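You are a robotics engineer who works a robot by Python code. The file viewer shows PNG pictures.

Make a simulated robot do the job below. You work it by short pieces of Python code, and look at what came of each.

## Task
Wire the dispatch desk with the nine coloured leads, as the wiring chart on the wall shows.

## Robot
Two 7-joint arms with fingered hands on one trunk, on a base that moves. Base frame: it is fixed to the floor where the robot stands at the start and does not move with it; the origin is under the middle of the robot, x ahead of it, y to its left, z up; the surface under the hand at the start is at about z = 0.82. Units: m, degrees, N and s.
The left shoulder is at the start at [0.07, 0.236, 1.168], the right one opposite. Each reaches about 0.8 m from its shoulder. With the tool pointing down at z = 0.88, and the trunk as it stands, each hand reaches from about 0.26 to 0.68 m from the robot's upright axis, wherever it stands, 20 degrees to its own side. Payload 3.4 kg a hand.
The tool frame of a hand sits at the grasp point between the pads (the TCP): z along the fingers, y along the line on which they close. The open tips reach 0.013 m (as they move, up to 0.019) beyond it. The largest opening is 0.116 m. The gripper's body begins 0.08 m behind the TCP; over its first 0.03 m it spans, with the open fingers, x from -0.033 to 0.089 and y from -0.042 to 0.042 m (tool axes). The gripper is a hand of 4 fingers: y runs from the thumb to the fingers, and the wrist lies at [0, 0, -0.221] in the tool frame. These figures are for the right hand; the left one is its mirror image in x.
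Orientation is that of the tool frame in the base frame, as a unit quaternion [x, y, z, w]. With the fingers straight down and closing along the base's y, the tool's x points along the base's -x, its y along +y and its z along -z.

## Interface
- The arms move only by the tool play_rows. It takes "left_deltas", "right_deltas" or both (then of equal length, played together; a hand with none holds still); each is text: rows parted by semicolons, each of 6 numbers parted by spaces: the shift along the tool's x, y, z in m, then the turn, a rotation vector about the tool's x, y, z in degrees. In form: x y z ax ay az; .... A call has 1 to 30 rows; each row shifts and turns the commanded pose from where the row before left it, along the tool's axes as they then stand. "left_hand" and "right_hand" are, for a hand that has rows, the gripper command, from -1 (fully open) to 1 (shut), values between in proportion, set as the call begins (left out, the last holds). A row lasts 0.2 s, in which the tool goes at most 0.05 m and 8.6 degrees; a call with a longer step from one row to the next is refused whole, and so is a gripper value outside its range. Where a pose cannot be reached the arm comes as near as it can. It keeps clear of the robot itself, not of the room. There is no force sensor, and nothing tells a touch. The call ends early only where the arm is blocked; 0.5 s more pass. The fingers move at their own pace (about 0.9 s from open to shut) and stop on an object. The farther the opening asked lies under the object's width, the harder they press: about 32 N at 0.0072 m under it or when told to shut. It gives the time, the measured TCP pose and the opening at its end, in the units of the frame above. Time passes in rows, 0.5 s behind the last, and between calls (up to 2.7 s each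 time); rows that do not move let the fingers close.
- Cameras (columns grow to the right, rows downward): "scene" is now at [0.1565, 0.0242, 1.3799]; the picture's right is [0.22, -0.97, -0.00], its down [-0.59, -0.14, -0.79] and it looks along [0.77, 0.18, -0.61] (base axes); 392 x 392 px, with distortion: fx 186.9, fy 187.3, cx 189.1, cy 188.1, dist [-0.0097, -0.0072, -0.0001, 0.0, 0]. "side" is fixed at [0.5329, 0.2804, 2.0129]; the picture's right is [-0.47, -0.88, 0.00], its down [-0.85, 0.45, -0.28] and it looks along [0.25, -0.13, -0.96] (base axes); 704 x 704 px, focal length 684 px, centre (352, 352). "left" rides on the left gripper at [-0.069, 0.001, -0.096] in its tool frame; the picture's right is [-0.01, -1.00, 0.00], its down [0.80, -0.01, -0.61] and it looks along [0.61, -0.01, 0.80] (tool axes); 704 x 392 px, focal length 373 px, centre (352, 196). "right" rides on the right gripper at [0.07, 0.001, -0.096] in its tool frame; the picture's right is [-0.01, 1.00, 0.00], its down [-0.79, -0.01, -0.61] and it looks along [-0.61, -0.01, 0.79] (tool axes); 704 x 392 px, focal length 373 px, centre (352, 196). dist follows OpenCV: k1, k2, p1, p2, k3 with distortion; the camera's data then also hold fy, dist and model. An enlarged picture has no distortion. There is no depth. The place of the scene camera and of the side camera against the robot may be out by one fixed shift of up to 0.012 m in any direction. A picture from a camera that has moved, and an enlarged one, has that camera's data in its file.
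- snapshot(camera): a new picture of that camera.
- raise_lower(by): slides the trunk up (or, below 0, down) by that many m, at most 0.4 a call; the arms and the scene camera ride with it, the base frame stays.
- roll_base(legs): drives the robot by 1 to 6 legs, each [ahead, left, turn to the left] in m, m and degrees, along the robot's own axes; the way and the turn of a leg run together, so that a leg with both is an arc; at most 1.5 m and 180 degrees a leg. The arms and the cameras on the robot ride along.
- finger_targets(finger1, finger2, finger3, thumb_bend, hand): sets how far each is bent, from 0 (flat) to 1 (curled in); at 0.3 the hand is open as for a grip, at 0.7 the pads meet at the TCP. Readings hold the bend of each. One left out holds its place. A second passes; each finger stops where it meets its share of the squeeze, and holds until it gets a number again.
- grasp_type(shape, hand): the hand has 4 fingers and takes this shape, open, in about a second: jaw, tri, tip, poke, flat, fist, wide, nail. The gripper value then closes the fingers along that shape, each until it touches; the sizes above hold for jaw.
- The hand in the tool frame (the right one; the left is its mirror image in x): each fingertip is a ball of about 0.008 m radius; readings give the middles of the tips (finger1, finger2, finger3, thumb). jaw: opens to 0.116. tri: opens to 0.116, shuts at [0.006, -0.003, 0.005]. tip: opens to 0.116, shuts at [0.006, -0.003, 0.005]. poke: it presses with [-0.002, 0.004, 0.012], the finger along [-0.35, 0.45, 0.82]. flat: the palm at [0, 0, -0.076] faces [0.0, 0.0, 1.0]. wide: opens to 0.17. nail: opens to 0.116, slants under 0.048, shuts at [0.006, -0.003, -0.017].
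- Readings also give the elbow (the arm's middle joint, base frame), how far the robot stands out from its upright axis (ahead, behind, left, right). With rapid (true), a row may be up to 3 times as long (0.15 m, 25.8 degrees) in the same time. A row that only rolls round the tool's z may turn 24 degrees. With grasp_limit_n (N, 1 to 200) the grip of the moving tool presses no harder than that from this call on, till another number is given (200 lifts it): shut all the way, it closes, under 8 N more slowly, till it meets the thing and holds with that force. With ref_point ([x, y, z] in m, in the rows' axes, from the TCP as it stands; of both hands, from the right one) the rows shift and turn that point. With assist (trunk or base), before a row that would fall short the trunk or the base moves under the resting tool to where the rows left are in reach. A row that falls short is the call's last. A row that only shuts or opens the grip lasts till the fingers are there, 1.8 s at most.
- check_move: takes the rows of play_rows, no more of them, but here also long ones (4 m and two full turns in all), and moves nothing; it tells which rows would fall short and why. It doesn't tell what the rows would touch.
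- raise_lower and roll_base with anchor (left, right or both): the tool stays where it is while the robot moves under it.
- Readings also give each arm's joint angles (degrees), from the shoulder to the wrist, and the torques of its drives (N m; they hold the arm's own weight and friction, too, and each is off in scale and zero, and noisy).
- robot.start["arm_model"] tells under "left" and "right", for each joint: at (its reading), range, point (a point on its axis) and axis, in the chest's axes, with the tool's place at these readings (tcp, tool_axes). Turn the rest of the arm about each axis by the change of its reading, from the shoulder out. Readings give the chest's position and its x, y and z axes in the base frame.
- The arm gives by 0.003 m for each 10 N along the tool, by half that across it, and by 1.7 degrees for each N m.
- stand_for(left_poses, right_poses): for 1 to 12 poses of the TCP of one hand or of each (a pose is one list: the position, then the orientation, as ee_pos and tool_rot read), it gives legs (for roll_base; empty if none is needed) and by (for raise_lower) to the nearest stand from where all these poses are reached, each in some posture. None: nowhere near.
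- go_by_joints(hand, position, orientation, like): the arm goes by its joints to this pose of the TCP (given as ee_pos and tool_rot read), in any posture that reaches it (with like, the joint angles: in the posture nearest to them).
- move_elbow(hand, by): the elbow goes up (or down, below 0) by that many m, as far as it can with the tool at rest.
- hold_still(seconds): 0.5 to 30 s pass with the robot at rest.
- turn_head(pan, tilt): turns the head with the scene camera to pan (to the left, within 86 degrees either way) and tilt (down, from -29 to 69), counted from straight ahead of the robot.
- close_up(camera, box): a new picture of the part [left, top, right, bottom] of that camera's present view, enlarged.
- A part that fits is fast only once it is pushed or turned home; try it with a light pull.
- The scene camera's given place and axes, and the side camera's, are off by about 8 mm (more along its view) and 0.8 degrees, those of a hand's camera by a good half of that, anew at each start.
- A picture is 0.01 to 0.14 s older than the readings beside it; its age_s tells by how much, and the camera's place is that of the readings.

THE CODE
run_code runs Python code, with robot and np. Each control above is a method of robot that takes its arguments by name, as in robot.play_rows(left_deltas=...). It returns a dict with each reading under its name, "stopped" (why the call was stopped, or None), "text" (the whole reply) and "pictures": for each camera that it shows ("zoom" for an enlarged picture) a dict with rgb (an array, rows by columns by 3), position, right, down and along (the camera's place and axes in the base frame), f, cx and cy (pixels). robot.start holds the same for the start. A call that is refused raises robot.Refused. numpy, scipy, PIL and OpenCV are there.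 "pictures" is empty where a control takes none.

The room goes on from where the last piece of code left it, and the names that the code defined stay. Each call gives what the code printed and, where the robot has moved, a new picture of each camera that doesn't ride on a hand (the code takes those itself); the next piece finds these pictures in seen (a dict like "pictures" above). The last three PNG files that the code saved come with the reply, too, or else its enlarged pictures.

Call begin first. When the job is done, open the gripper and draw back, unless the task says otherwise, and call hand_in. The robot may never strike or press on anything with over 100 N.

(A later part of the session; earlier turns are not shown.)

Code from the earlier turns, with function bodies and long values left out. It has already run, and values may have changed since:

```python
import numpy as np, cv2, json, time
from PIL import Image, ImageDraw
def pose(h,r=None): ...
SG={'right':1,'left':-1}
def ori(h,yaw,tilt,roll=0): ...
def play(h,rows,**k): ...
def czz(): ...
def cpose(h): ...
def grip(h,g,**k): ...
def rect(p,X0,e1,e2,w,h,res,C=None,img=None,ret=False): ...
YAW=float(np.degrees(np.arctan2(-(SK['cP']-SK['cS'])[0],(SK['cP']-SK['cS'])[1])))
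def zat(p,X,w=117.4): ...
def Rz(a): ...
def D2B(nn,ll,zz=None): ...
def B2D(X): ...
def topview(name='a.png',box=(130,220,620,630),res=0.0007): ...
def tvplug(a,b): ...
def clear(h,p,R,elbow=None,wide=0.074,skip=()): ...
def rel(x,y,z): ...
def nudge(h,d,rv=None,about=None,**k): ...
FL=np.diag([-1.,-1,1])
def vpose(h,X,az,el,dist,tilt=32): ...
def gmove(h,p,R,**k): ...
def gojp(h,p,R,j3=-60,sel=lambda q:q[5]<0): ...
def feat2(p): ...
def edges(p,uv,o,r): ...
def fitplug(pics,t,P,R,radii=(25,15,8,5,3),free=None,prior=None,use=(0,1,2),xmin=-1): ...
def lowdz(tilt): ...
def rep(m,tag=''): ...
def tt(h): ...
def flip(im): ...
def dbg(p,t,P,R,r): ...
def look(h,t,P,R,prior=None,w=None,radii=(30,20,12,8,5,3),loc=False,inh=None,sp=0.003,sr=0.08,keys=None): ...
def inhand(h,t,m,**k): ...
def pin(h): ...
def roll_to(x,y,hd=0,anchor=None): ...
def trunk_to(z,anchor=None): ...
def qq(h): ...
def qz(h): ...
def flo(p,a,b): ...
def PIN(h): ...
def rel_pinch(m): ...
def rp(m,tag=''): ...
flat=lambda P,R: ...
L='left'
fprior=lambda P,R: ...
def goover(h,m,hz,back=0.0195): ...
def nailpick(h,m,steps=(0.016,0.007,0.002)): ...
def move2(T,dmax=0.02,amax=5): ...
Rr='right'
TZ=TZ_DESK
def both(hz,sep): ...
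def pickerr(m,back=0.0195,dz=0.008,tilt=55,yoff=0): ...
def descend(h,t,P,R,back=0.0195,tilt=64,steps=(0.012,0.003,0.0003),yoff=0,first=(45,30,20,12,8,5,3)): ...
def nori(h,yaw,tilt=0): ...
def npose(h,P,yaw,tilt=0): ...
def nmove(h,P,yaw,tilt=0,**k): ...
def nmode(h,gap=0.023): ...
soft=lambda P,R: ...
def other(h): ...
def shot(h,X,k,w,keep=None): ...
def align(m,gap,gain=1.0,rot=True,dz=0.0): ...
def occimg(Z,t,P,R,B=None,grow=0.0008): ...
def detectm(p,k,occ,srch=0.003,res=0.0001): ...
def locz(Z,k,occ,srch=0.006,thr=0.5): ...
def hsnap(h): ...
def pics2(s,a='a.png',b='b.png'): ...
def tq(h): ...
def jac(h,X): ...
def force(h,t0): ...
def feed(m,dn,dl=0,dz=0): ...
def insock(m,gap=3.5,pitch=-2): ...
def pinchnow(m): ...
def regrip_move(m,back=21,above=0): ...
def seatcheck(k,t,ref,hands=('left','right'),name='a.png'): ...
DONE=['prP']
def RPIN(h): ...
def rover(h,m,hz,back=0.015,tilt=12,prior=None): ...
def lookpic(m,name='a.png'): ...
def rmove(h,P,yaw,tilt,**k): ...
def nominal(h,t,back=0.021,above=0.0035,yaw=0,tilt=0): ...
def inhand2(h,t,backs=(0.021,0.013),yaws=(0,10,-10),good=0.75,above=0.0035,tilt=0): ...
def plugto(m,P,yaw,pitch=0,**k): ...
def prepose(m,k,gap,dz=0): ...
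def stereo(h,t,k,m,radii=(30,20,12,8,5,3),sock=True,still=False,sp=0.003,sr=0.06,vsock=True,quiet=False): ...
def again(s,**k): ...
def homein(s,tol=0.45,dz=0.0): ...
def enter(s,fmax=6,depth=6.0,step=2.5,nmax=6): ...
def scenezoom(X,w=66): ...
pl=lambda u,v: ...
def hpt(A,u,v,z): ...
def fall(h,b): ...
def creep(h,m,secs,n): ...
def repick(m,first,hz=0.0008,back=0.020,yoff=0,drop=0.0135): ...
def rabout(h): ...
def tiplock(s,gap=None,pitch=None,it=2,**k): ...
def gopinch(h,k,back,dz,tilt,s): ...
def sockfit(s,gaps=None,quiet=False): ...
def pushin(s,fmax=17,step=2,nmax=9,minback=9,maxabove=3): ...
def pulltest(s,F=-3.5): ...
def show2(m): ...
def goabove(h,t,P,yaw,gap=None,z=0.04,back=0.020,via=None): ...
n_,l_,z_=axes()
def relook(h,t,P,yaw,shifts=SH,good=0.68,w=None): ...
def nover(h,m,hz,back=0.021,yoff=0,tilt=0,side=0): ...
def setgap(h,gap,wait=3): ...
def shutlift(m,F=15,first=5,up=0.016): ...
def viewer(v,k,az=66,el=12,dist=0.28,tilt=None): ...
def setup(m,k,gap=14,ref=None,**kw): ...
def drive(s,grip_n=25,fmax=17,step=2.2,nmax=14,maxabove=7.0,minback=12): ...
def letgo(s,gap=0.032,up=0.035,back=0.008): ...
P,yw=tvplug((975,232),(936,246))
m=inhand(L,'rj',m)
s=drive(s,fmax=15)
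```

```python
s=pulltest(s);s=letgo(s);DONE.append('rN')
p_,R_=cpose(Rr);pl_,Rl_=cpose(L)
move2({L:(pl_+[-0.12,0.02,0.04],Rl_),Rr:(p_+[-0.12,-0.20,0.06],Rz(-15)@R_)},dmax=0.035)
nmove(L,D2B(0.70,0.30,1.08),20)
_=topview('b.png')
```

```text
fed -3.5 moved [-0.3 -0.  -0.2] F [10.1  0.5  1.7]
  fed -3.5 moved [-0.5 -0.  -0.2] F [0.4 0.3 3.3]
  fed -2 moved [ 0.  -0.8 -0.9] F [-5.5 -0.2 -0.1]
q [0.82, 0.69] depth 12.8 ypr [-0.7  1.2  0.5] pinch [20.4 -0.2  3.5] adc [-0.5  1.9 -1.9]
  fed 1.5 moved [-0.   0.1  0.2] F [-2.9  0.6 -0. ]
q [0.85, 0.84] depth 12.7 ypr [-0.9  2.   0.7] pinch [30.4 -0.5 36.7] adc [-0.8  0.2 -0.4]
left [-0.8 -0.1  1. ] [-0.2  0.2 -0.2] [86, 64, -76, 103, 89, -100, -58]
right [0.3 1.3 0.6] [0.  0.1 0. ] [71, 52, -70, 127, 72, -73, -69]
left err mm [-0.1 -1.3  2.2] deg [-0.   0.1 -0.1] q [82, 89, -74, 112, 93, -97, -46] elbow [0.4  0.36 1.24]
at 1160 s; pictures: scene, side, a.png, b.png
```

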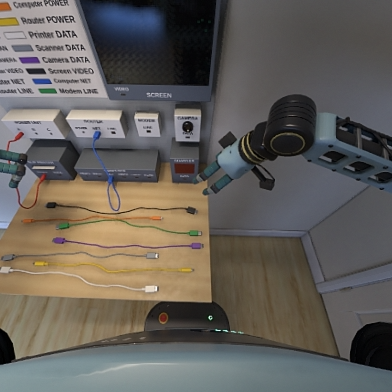

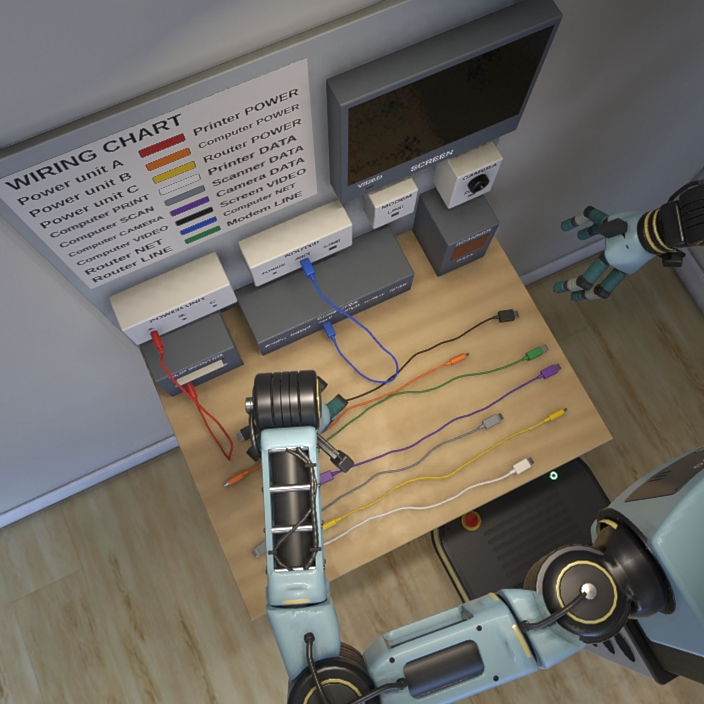

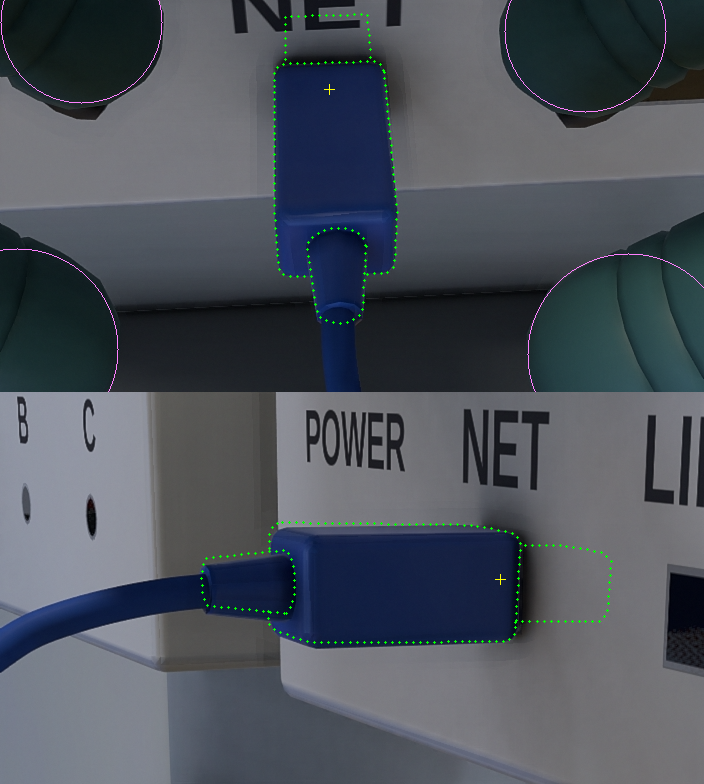

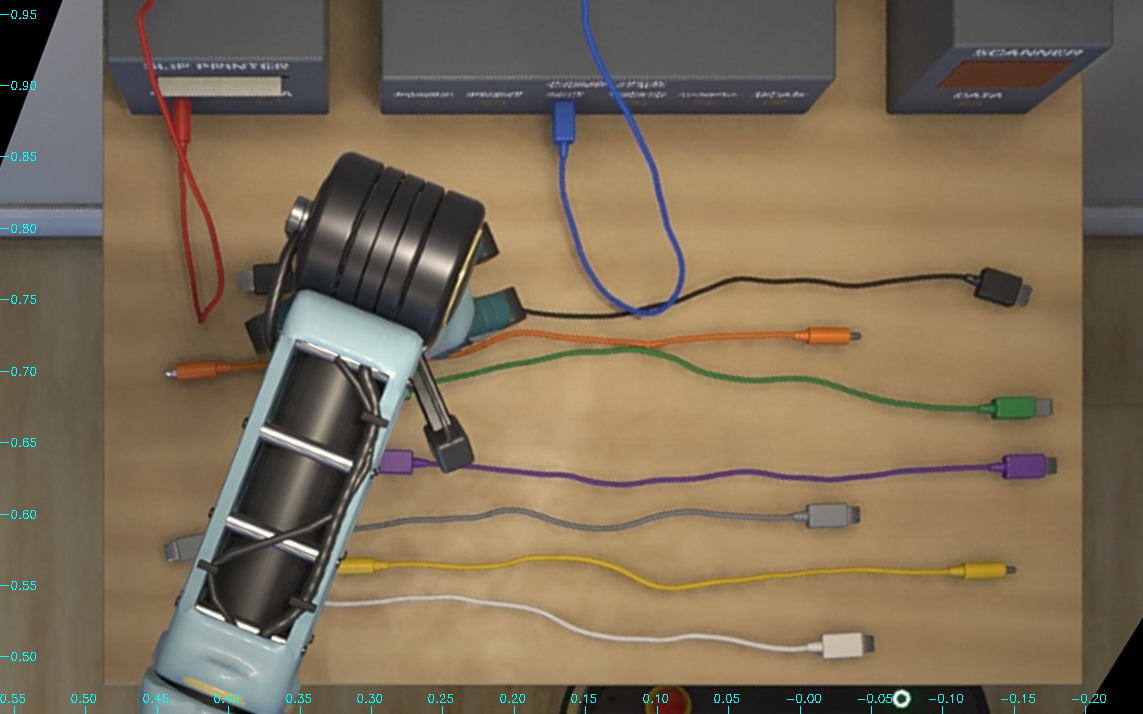

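```python
nmove(L,D2B(0.72,0.20,1.02),YAW,quiet=True)
grip(L,1-2*0.016/0.116)
X=D2B(0.70,0.20,1.14)
p_,R_=vpose(Rr,X,87.4,0,0.50,tilt=53);print(B2D(p_),clear(Rr,p_,R_));gmove(Rr,p_,R_)
grip(Rr,-1);play(Rr,[[0]*6]*2)
V=hsnap(Rr);Zv=zat(V,X,w=560)
p0,R0=pose(L)
im=rect(Zv,p0+R0@[0,0,-0.14],R0[:,0],R0[:,2],0.26,0.34,0.0004)
H,W=im.shape[:2]
for zz in np.arange(-0.30,0.021,0.02):
    v=int((H-1)/2+(zz+0.14)/0.0004);cv2.line(im,(0,v),(W,v),(0,255,255),1) if abs(round(zz*100))%4==0 else None;cv2.putText(im,'%d'%round(zz*1000),(2,v-2),0,0.4,(0,255,255),1)
for xx in np.arange(-0.12,0.121,0.02):
    u=int((W-1)/2+xx/0.0004);cv2.line(im,(u,0),(u,H),(255,255,0),1);cv2.putText(im,'%d'%round(xx*1000),(u+1,H-4),0,0.4,(255,255,0),1)
Image.fromarray(im).save('a.png');print(qq(L))
```

```text
[ 0.6995 -0.1822  1.1376] [(175.4, 'screen', 5), (176.1, 'camera', 5), (182.8, 'lens', 5)]
right err mm [ 1.8  3.1 -0.5] deg [0.1 0.2 0.2] q [62, 64, -54, 126, 114, -60, -124] elbow [ 0.5  -0.62  1.19]
[77, 78, -79, 118, 86, -89, -52]
at 1167 s; pictures: scene, side, a.png
```

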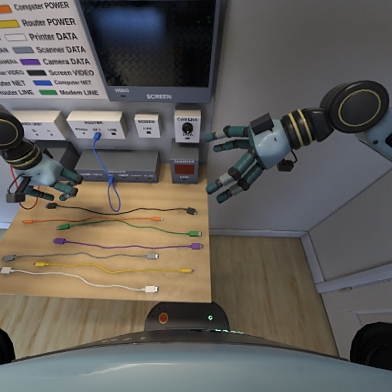

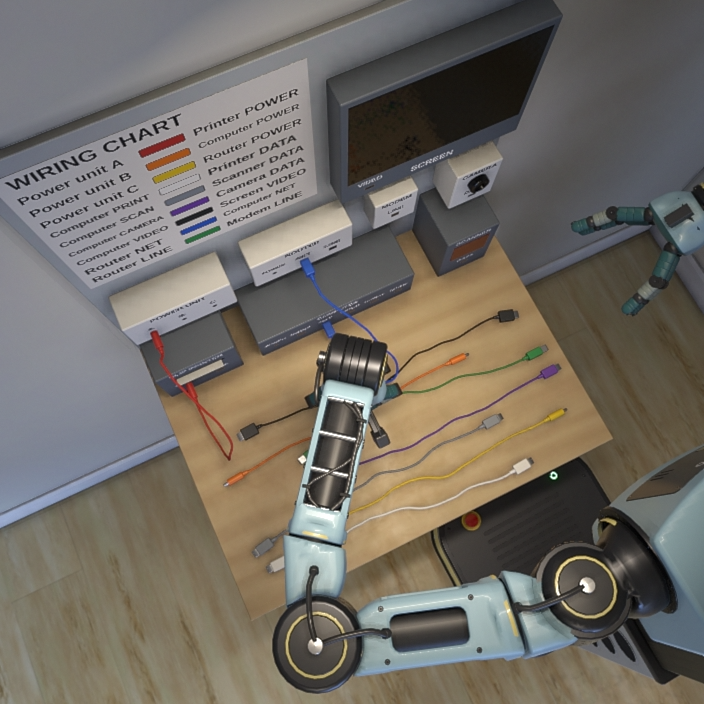

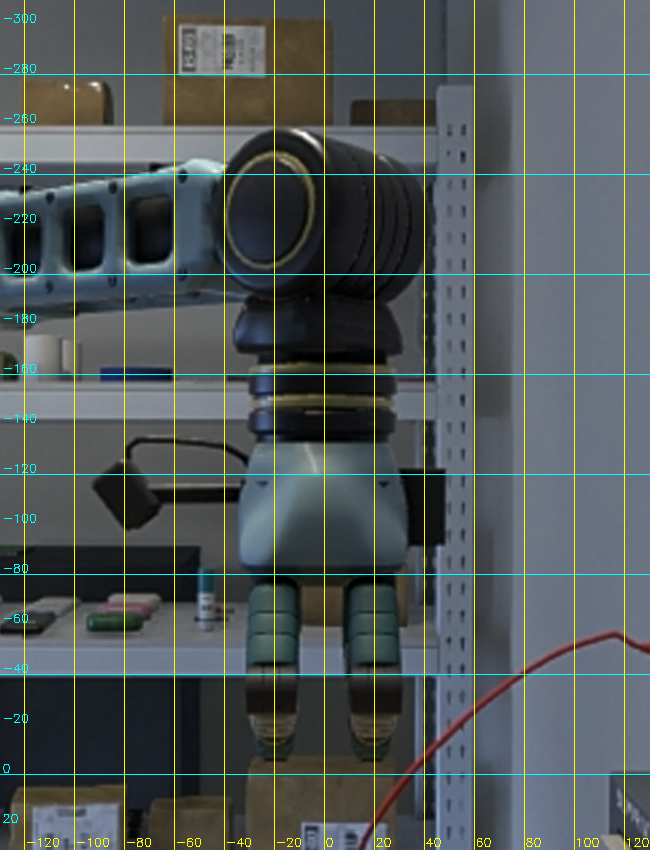

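```python
lib39='''
def handspheres(h,wide=0.074):
    s=SG[h];S=[]
    for y in(-1,1):
        for x in(-0.019,0.019):
            S+=[(x,0.026*y,-0.016,0.009),(x,(wide-0.010)*y,-0.04,0.012),(x,0.04*y,-0.07,0.012)] if wide>0.06 else [(x,0.05*y,0.005,0.009),(x,0.058*y,-0.034,0.011)]
        S+=[(-0.012,0.021*y,-0.1,0.022),(0.012,0.021*y,-0.1,0.022)]
    S+=[(0.078*s,0,-0.11,0.017),(-0.037*s,0,-0.1,0.012),(-0.037*s,0,-0.115,0.012),(0,0,-0.15,0.031),(0,0,-0.18,0.035),(0,0,-0.221,0.047)]
    return np.array(S)
'''
open('lib39.py','w').write(lib39);exec(lib39)
grip(Rr,-0.5)
p_,R_=vpose(Rr,D2B(0.80,-0.12,1.05),55,12,0.40,tilt=35);gmove(Rr,p_,R_)
P,yw=tvplug((1020,291),(977,282));print(B2D(P),yw)
nmove(L,D2B(0.68,0.0,1.04),-40,quiet=True)
m=goabove(L,'hd',P,yw,gap=0.029,via=1.0)
for hz in (0.017,0.008,0.0035):
    m=nover(L,m,hz,back=0.0205)
lookpic(m)
```

```text
Traceback (most recent call last):
  File "code155", line 13, in <module>
    p_,R_=vpose(Rr,D2B(0.80,-0.12,1.05),55,12,0.40,tilt=35);gmove(Rr,p_,R_)
                                                            ~~~~~^^^^^^^^^^
RuntimeError: right hand would fall short: row 4 (row 4: joint 4 at its end (1 is at the shoulder); short by 0.041 m and 9.0 degrees; the last pose is in reach with the trunk moved by -0.05 m; with assist the robot looks for a place from which the rows are in reach)
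at 1168 s; pictures: scene, side
```

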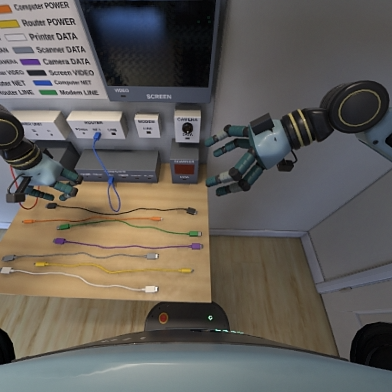

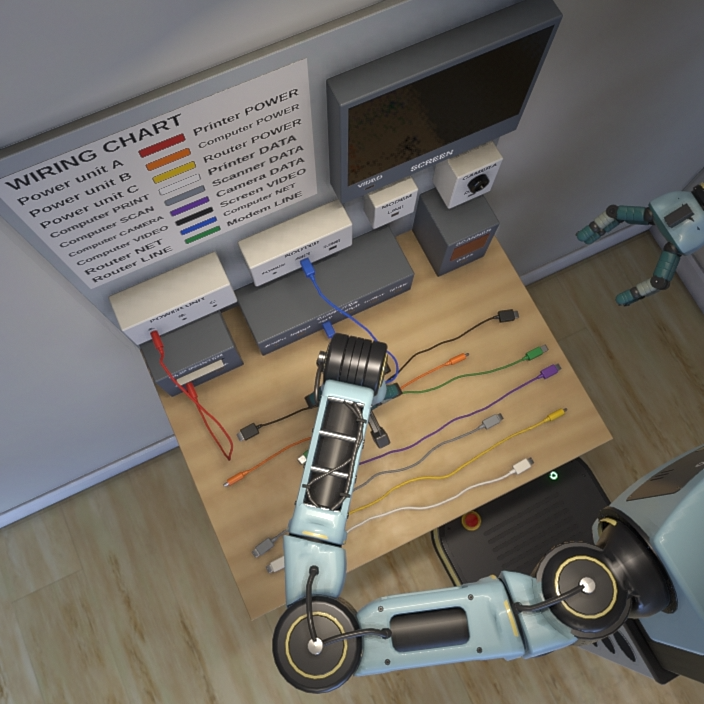

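```python
def rpark(h='right'):
    sg=SG[h];return rel(0.50,-0.27*sg,czz()-0.18),ori(h,45*sg,35)@FL
gmove(Rr,*rpark())
P,yw=tvplug((1020,291),(977,282));print(B2D(P),yw)
nmove(L,D2B(0.68,0.0,1.04),-40,quiet=True)
m=goabove(L,'hd',P,yw,gap=0.029,via=1.0)
for hz in (0.017,0.008,0.0035):
    m=nover(L,m,hz,back=0.0205)
lookpic(m)
```

```text
right err mm [2.  0.6 2. ] deg [ 0.  -0.1 -0. ] q [57, 80, -54, 116, 94, -61, -104] elbow [ 0.43 -0.65  1.22]
[ 0.7558 -0.1543  0.8239] -104.37886285109363
tips [[-19.2, 22.4, -19.0], [18.6, 22.7, -17.8], [19.2, -21.3, -18.6], [-19.3, -20.6, -17.5]]
left err mm [-1.6 -2.3  0.6] deg [-0.1 -0.1  0. ] q [71, 13, -96, 79, 73, -76, -125] elbow [0.63 0.12 1.15]
q [0.93] nl [ 0.7532 -0.1523] yaw -109.7 pinch [21.3 -1.6 40.4]
q [0.8] nl [ 0.754  -0.1549] yaw -110.0 pinch [20.1  1.7 17.4]
q [0.89] nl [ 0.7516 -0.155 ] yaw -110.1 pinch [21.3  0.7  9.6]
q [0.88] nl [ 0.7534 -0.1544] yaw -110.0 pinch [20.7  0.3  6.4]
at 1183 s; pictures: scene, side, a.png
```

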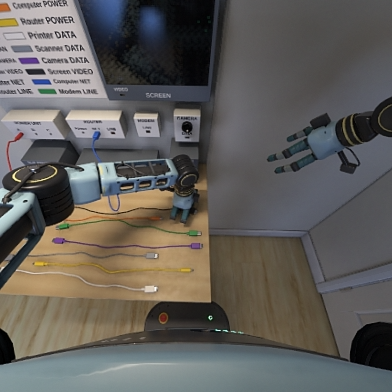

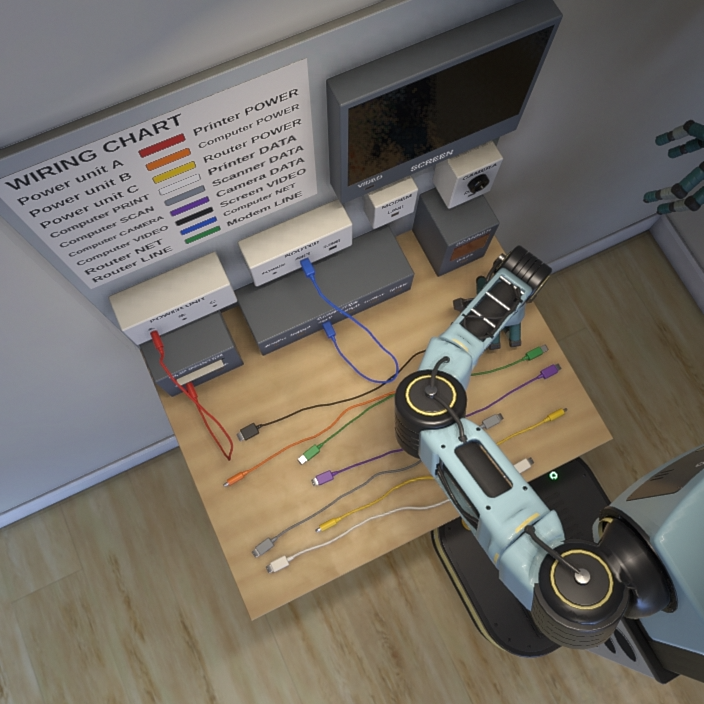

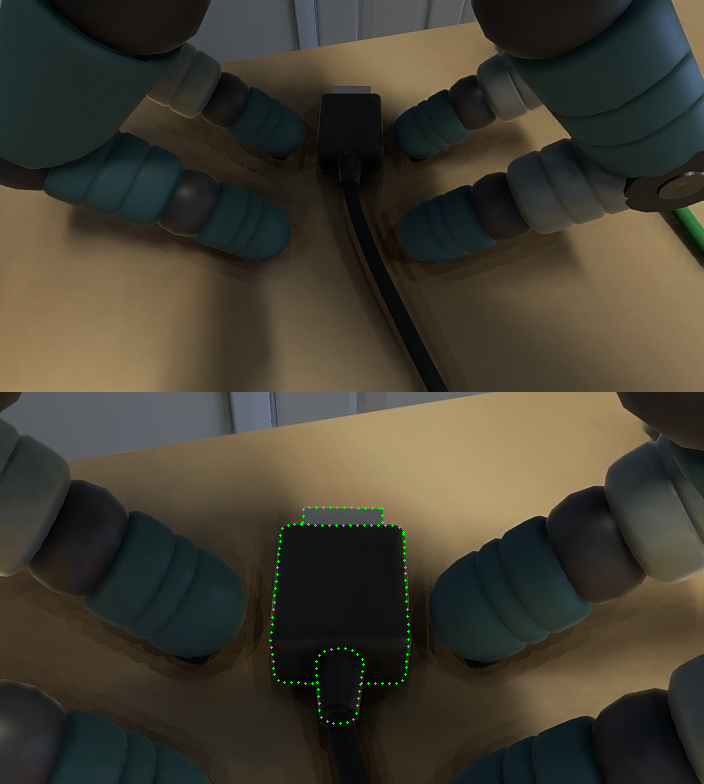

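```python
m=nover(L,m,0.0025,back=0.0205)
m=shutlift(m,F=22)
m=creep(L,m,4,2)
lookpic(m)
```

```text
q [0.82] nl [ 0.7527 -0.154 ] yaw -109.7 pinch [20.3  0.3  5.8]
[[-19.5, 13.7, -17.5], [19.0, 17.1, -18.0], [18.8, -16.6, -17.7], [-18.7, -11.9, -17.8]]
[[-19.0, 6.9, -19.4], [19.0, 15.6, -18.5], [18.7, -14.5, -19.0], [-18.8, -5.6, -18.8]]
in hand q [0.87] pinch [18.62  0.68  3.65] yaw/pitch/roll in hand [3.65 2.43 0.19]
1191.4 [0.87] rear uv [353.6 233.1] [18.52  0.66  3.58] [ 15.6 -14.5]
1195.7 [0.88] rear uv [353.5 233.1] [18.53  0.65  3.6 ] [ 15.6 -14.5]
at 1196 s; pictures: scene, side, a.png
```

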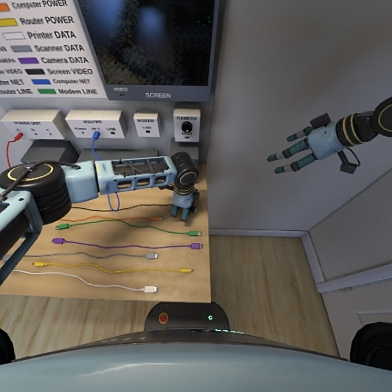

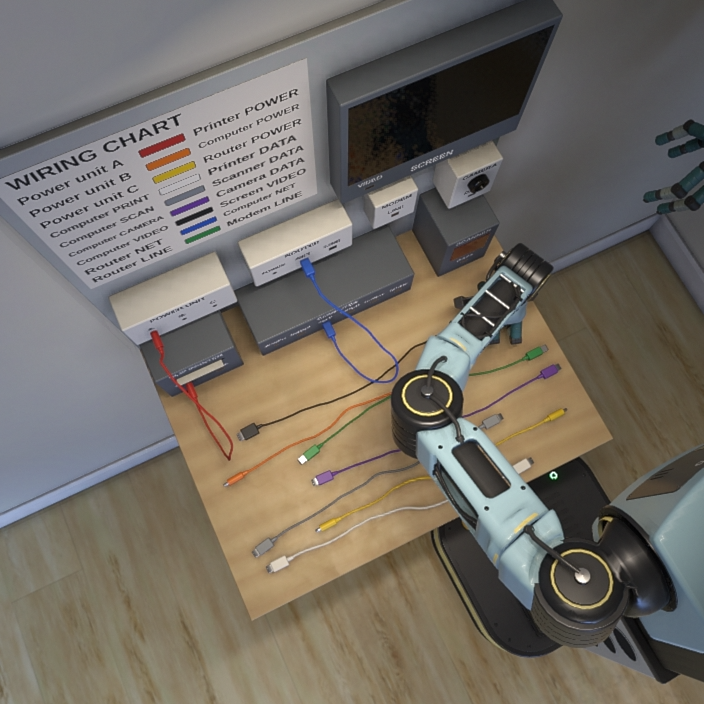

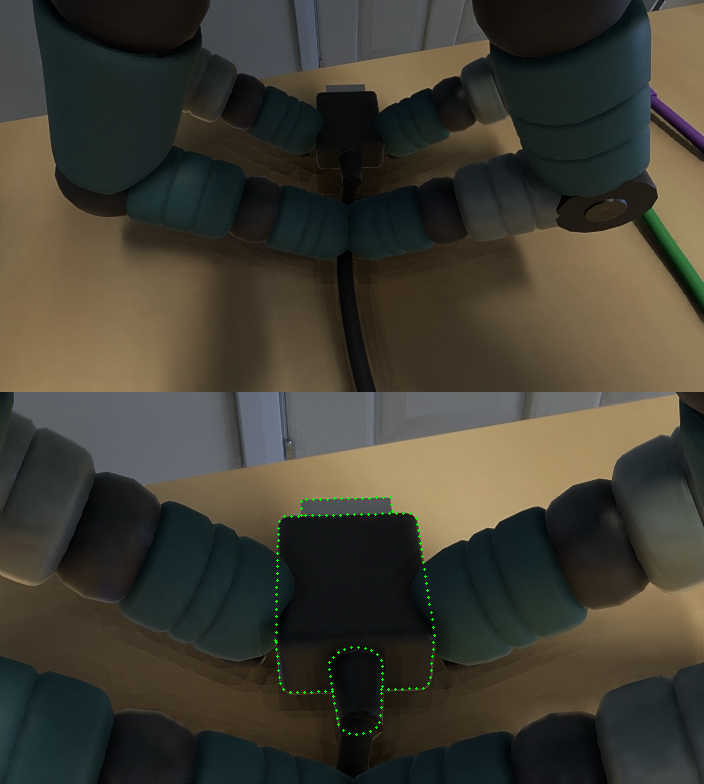

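```python
nudge(L,0.03*z_+0.005*l_,dmax=0.015)
plugto(m,D2B(0.73,-0.12,0.88),-70,dmax=0.02,amax=6,quiet=True)
plugto(m,D2B(0.77,-0.04,0.88),-25,dmax=0.02,amax=6,quiet=True)
plugto(m,D2B(0.835,0.02,0.87),YAW,dmax=0.02,amax=6,quiet=True)
_=topview('b.png')
plugto(m,D2B(0.84,0.12,0.865),YAW,dmax=0.01,amax=6)
m=inhand(L,'hd',m);rp(m);lookpic(m,'c.png')
_=topview()
```

```text
left err mm [-1.8 -1.2  0.3] deg [-0.1  0.   0.2] q [64, 47, -84, 87, 71, -74, -54] elbow [0.56 0.27 1.15]
 q [0.89] P [0.8474 0.0807 0.8622] ypr [-3.54 -0.25  0.2 ] pinch back/side/above [19.59  0.52  4.64] tips [[15.6, -18.5], [-14.5, -19.0]]
at 1206 s; pictures: scene, side, b.png, c.png, a.png
```

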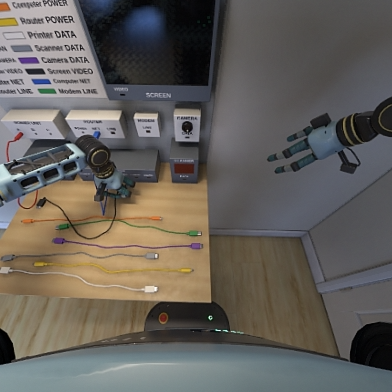

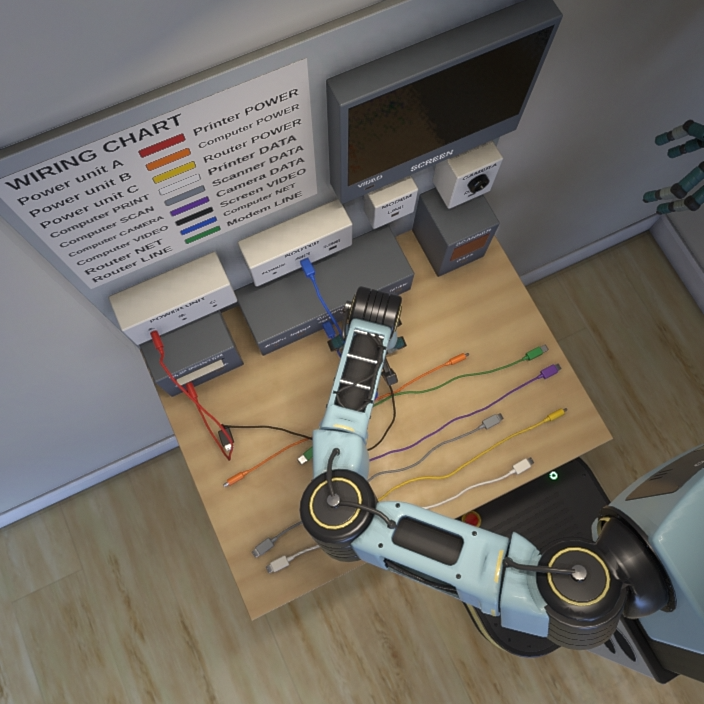

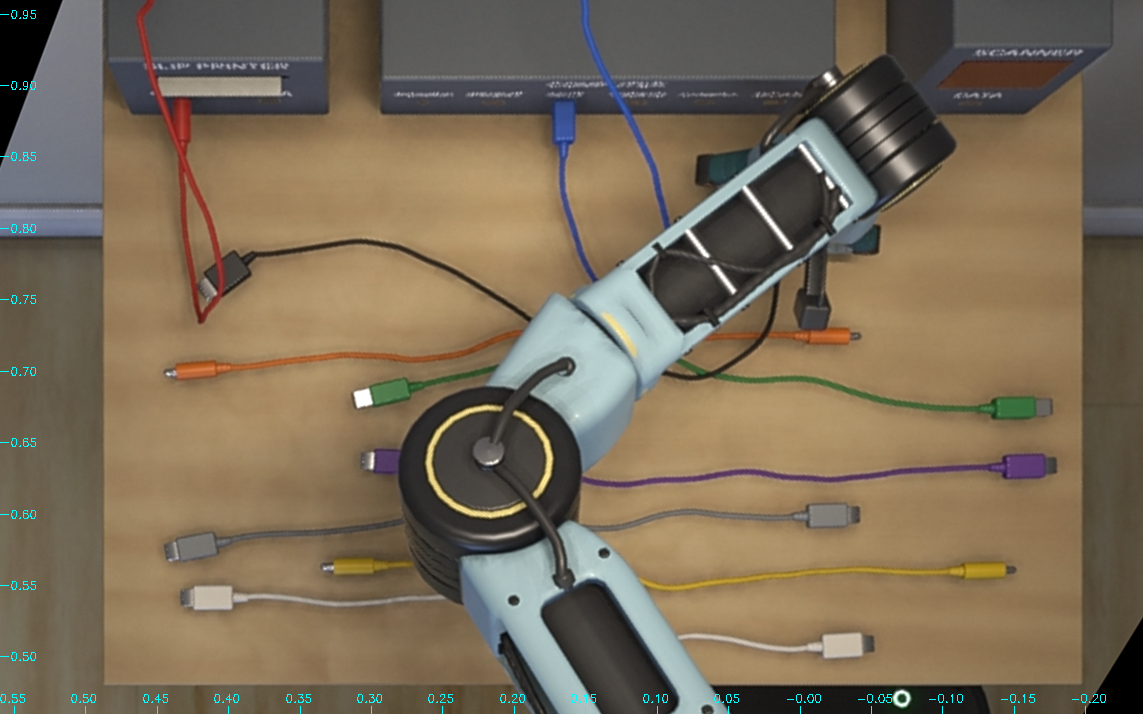

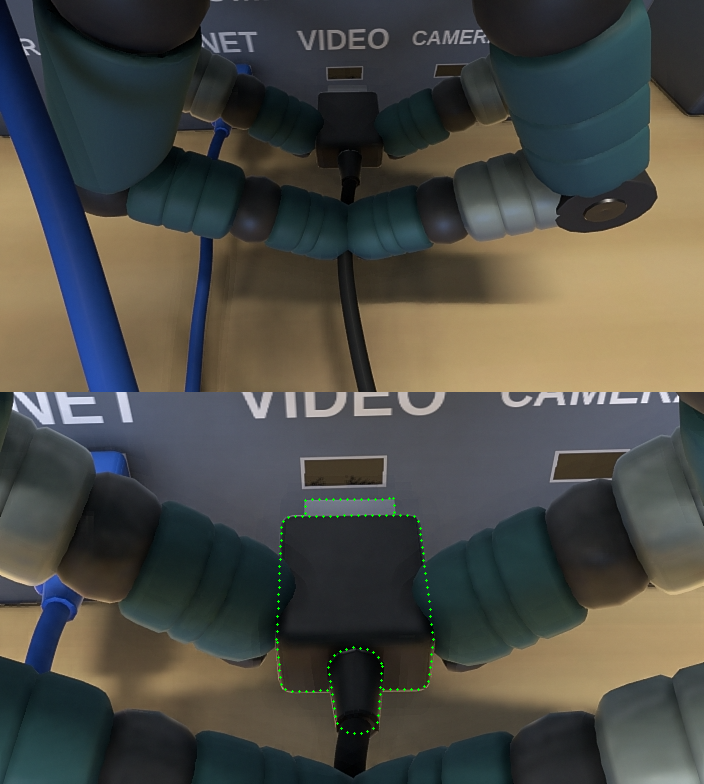

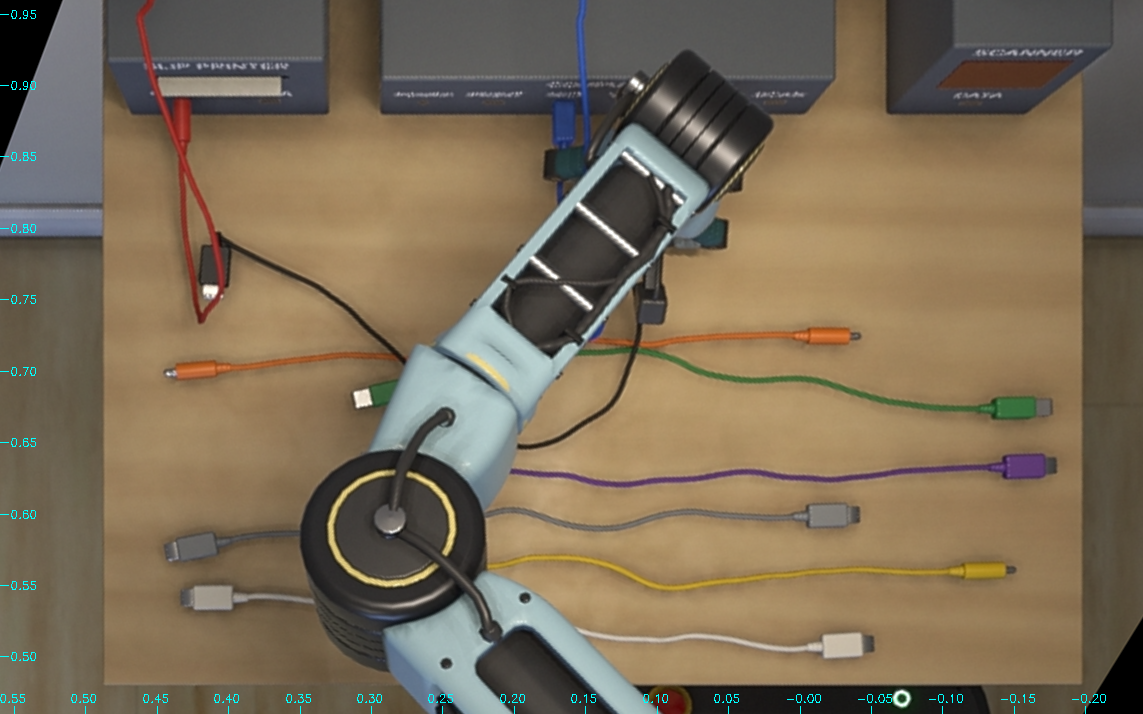

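```python
s=setup(m,'cV',gap=12,ref='cC')
s=homein(s)
pics2(s,b=None)
```

```text
viewer [ 0.805 -0.031  0.87 ] [(11.4, 'scanner', 1), (20.3, 'computer', 0)]
left [-1.7 -1.4 -0.8] [-0.1  0.2 -0. ] [64, 43, -84, 80, 72, -73, -56]
right [0.7 1.1 0.1] [ 0.1 -0.1  0.1] [56, 17, -80, 83, 59, -51, -93]
q [0.88, 0.57] sock 0.73 0.72 True tip [-11.8   0.6   0.4] ypr [-0.6  0.1 -0.3] pinch [17.9  0.6  3.4]
q [0.68, 0.61] sock 0.77 0.59 True tip [-3.8 -0.2  0. ] ypr [-0.5  0.4 -0.5] pinch [17.8  0.6  3.2]
at 1212 s; pictures: scene, side, a.png
```

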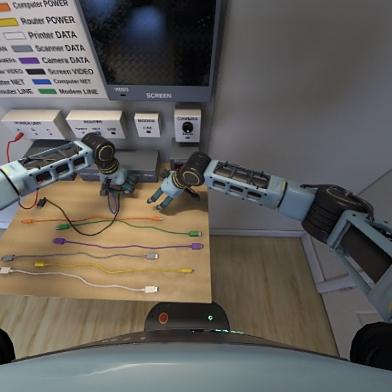

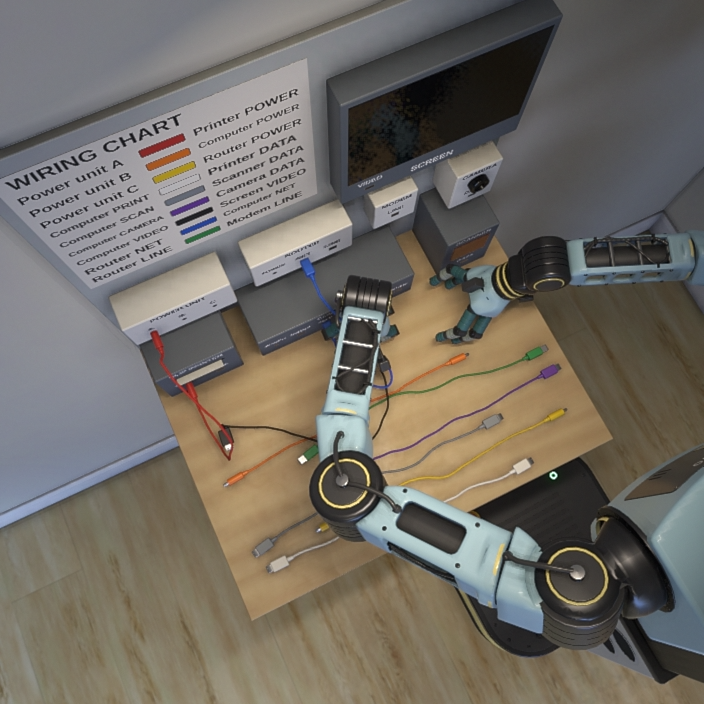

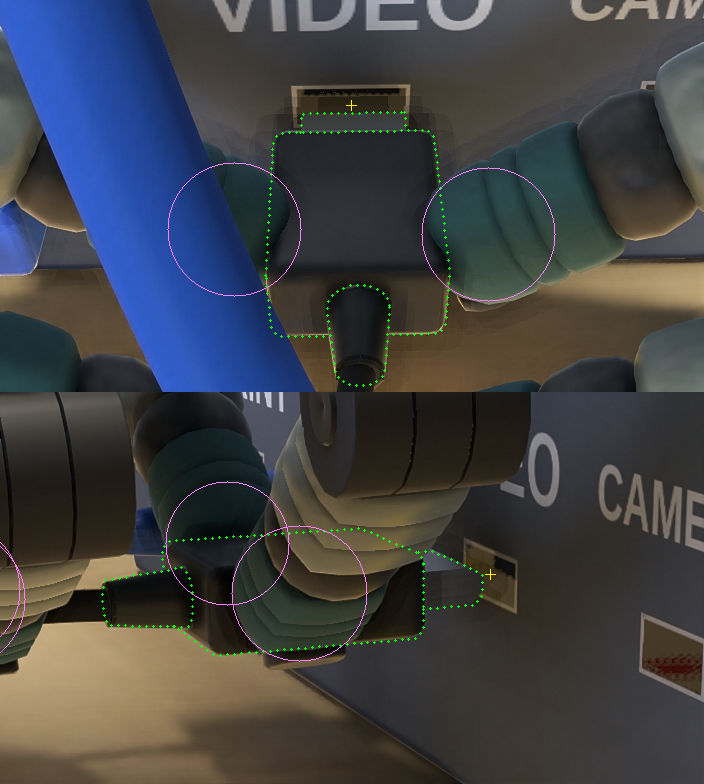

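```python
s=drive(s,grip_n=None,fmax=16);pics2(s,b=None)
```

```text
fed 2.2 moved [ 1.9 -1.2 -1. ] F [-0.3 -0.3  0.2]
q [0.6, 0.58] sock False False True tip [-1.4  0.3  0.1] ypr [ 0.4  0.5 -0.6] pinch [17.1  0.7  2.7]
  fed 2.2 moved [ 0.5 -0.7 -0.2] F [-0.  -0.6 -1. ]
q [0.61, 0.52] sock False False True tip [-0.7  1.7 -0.9] ypr [ 0.3  0.5 -0.4] pinch [17.2  0.7  2.8]
  fed 2.2 moved [ 2.8  1.  -0.1] F [ 1.9 -0.  -0.9]
q [0.43, 0.81] depth 1.1 ypr [-1.4 -0.9 -0.3] pinch [19.9  0.7  2.3] adc [-1.9  1.2 -0.6]
  fed 2.2 moved [ 2.4  0.1 -0.1] F [ 4.5 -0.4 -0.3]
q [0.37, 0.87] depth 2.5 ypr [-0.2  1.1  0.1] pinch [18.8  0.6  2.3] adc [-1.9  1.2 -0.6]
  fed 2.2 moved [0.1 0.1 1.1] F [ 7.8  0.3 -0.2]
q [0.34, 0.87] depth 3.9 ypr [-1.  -0.1 -0.5] pinch [18.6  1.7  3.6] adc [-1.9  1.2 -0.6]
  fed 2.2 moved [ 1.1 -0.3  0.3] F [10.1 -0.5  0.5]
q [0.36, 0.83] depth 5.0 ypr [-0.1  0.7  0. ] pinch [18.9  0.6  2.7] adc [-1.9  1.2 -0.6]
  fed 2.2 moved [ 3.8  0.3 -2. ] F [7.8 0.5 0.6]
q [0.38, 0.86] depth 8.3 ypr [-0.8  0.6  2.2] pinch [19.4  1.2  1.9] adc [-1.9  1.2 -0.6]
  fed 2.2 moved [ 1.9 -0.5 -0.1] F [11.6  0.6  0.1]
q [0.49, 0.66] depth 9.3 ypr [-0.1 -0.4  2.7] pinch [17.5  0.6  2.7] adc [-1.   0.2 -1.9]
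  fed 2.2 moved [0.3 0.1 0.1] F [16.4  0.4  0.9]
q [0.52, 0.68] depth 9.2 ypr [-0.2  0.   0.4] pinch [16.8  0.4  3.2] adc [-0.6  0.3 -1.4]
at 1218 s; pictures: scene, side, a.png
```

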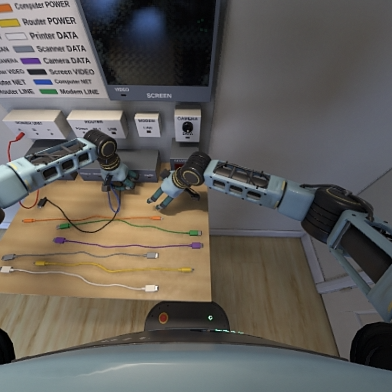

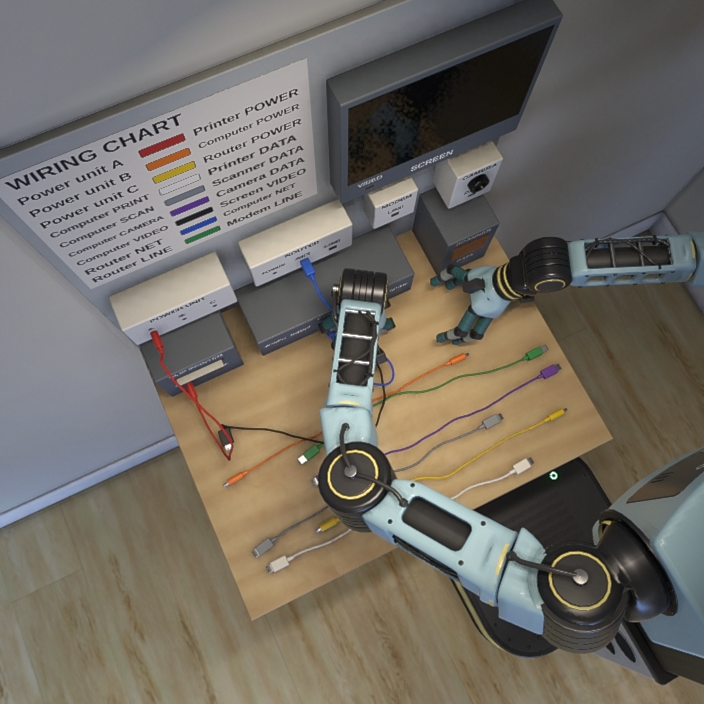

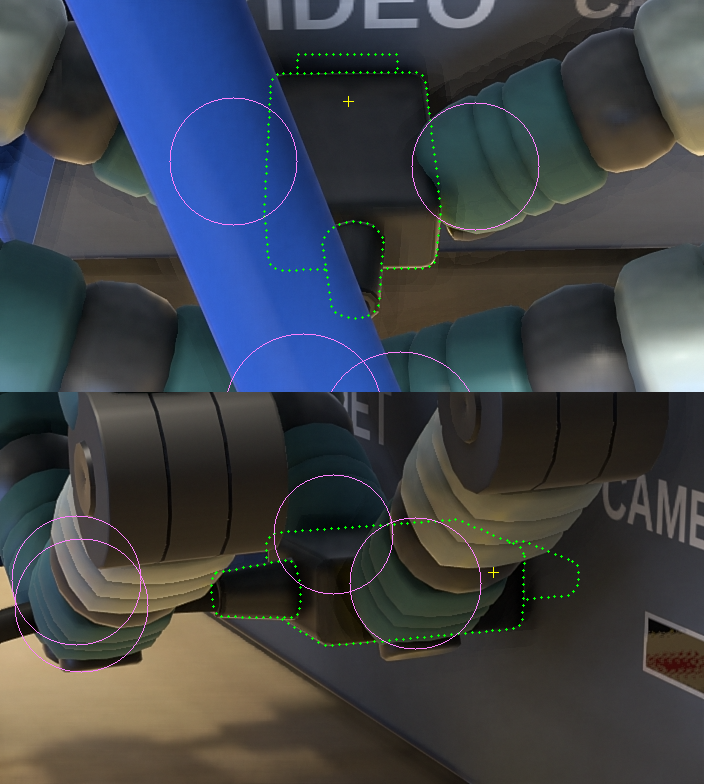

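```python
s=pulltest(s);s=letgo(s,gap=0.031,up=0.024);DONE.append('cV')
p_,R_=cpose(Rr);gmove(Rr,p_+[-0.03,-0.10,0.10],R_,quiet=True);gmove(Rr,*rpark(),quiet=True)
nudge(L,-0.015*n_-0.10*l_+0.01*z_,dmax=0.015)
nmove(L,D2B(0.76,-0.05,1.05),YAW,quiet=True)
_=topview('b.png')
```

```text
fed -3.5 moved [-0.3 -0.   0. ] F [10.1  0.8  1.7]
  fed -3.5 moved [-2.  -0.1  2.1] F [0.8 0.5 1.6]
  fed -2 moved [-0.4 -0.1 -0.9] F [-6.6  0.7  0.6]
q [0.57, 0.87] depth 9.0 ypr [-0.4  0.3  0.7] pinch [18.1  0.4  3.4] adc [ 0.2  1.  -1. ]
  fed 1.5 moved [0.1 0.2 0. ] F [-3.6  1.   0. ]
q [0.68, 0.68] depth 9.1 ypr [-1.  -0.8  0. ] pinch [27.7 -0.3 26.5] adc [-1.7  0.9  0.3]
at 1232 s; pictures: scene, side, a.png, b.png
```

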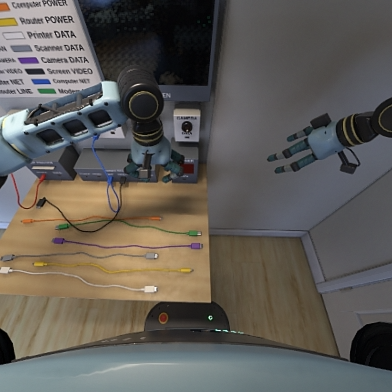

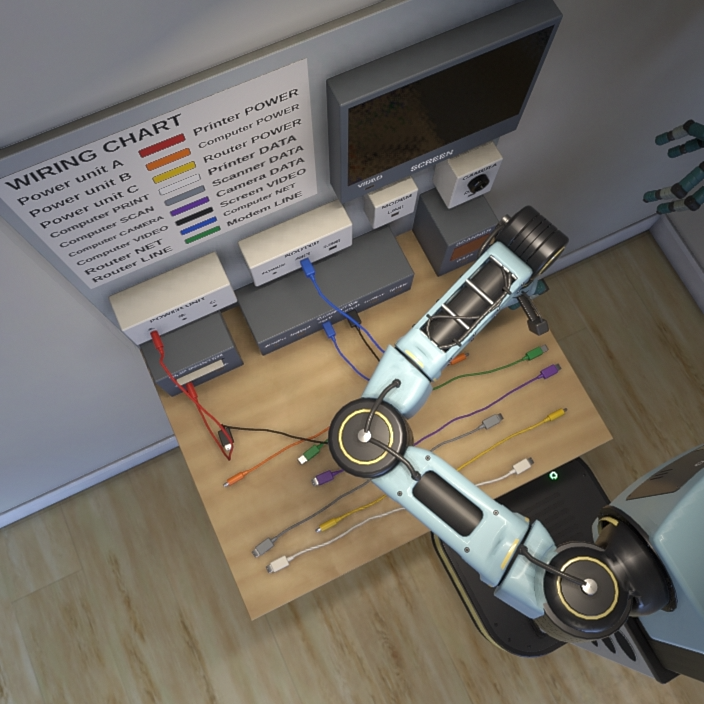

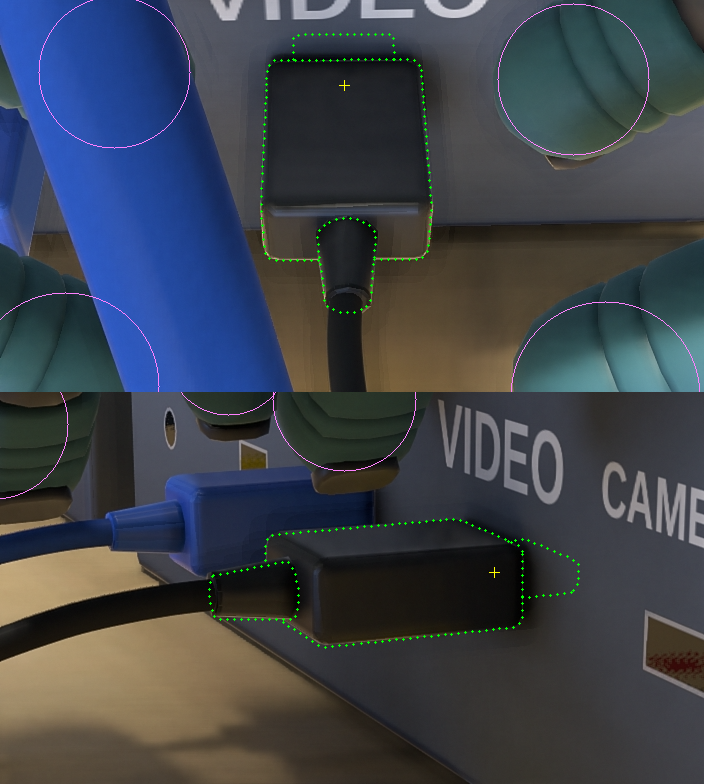

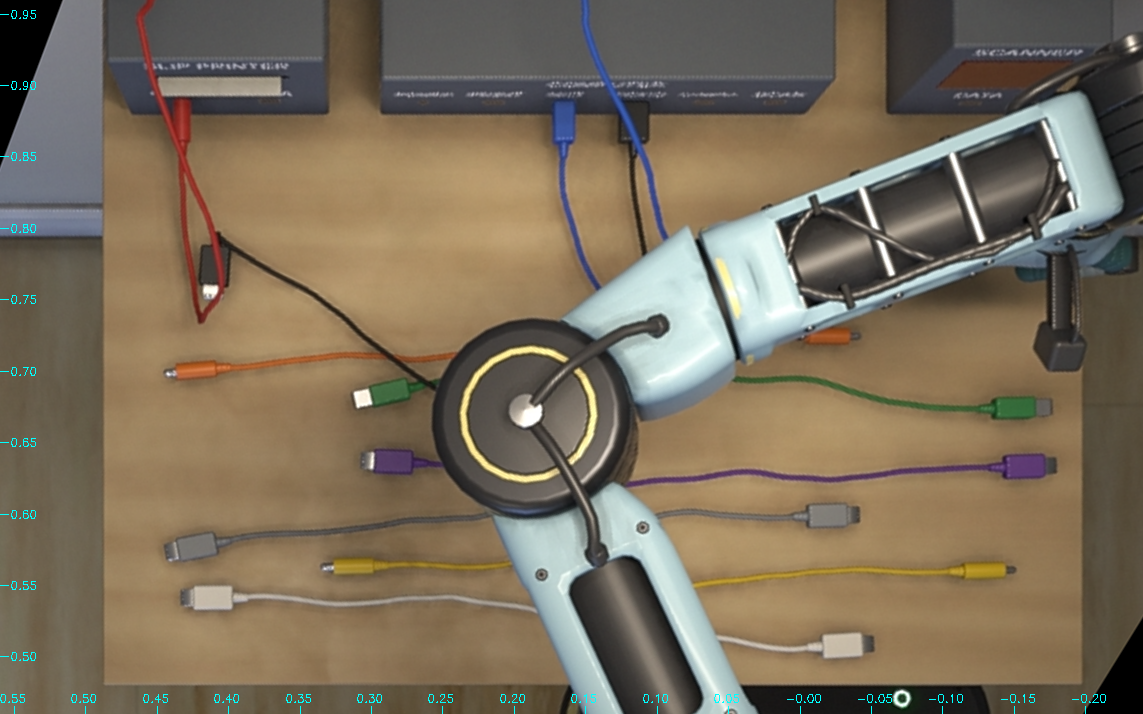

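```python
nmove(L,D2B(0.68,0.08,1.08),20,quiet=True)
roll_to(0.30,0.0,0)
nmode(L,0.020)
C,yw=tvplug((276,266),(330,297));print(B2D(C),yw)
nmove(L,[C[0]-0.03,C[1]-0.02,1.0],yw,quiet=True)
nmove(L,[C[0],C[1],TZ+0.03],yw,dmax=0.025)
A=hsnap(L);Image.fromarray(flip(A['rgb'])).save('a.png')
```

```text
base (0.2998, -0.0068, -0.4) None
tips [[-19.1, 17.1, -18.0], [19.3, 16.5, -18.3], [18.9, -16.9, -16.7], [-19.5, -17.4, -17.4]]
[0.7733 0.3665 0.8239] 57.583609324590746
left err mm [-0.9 -2.1 -1. ] deg [ 0.1  0.1 -0.2] q [57, 58, -79, 89, 73, -72, 0] elbow [0.52 0.45 1.15]
at 1243 s; pictures: scene, side, a.png
```

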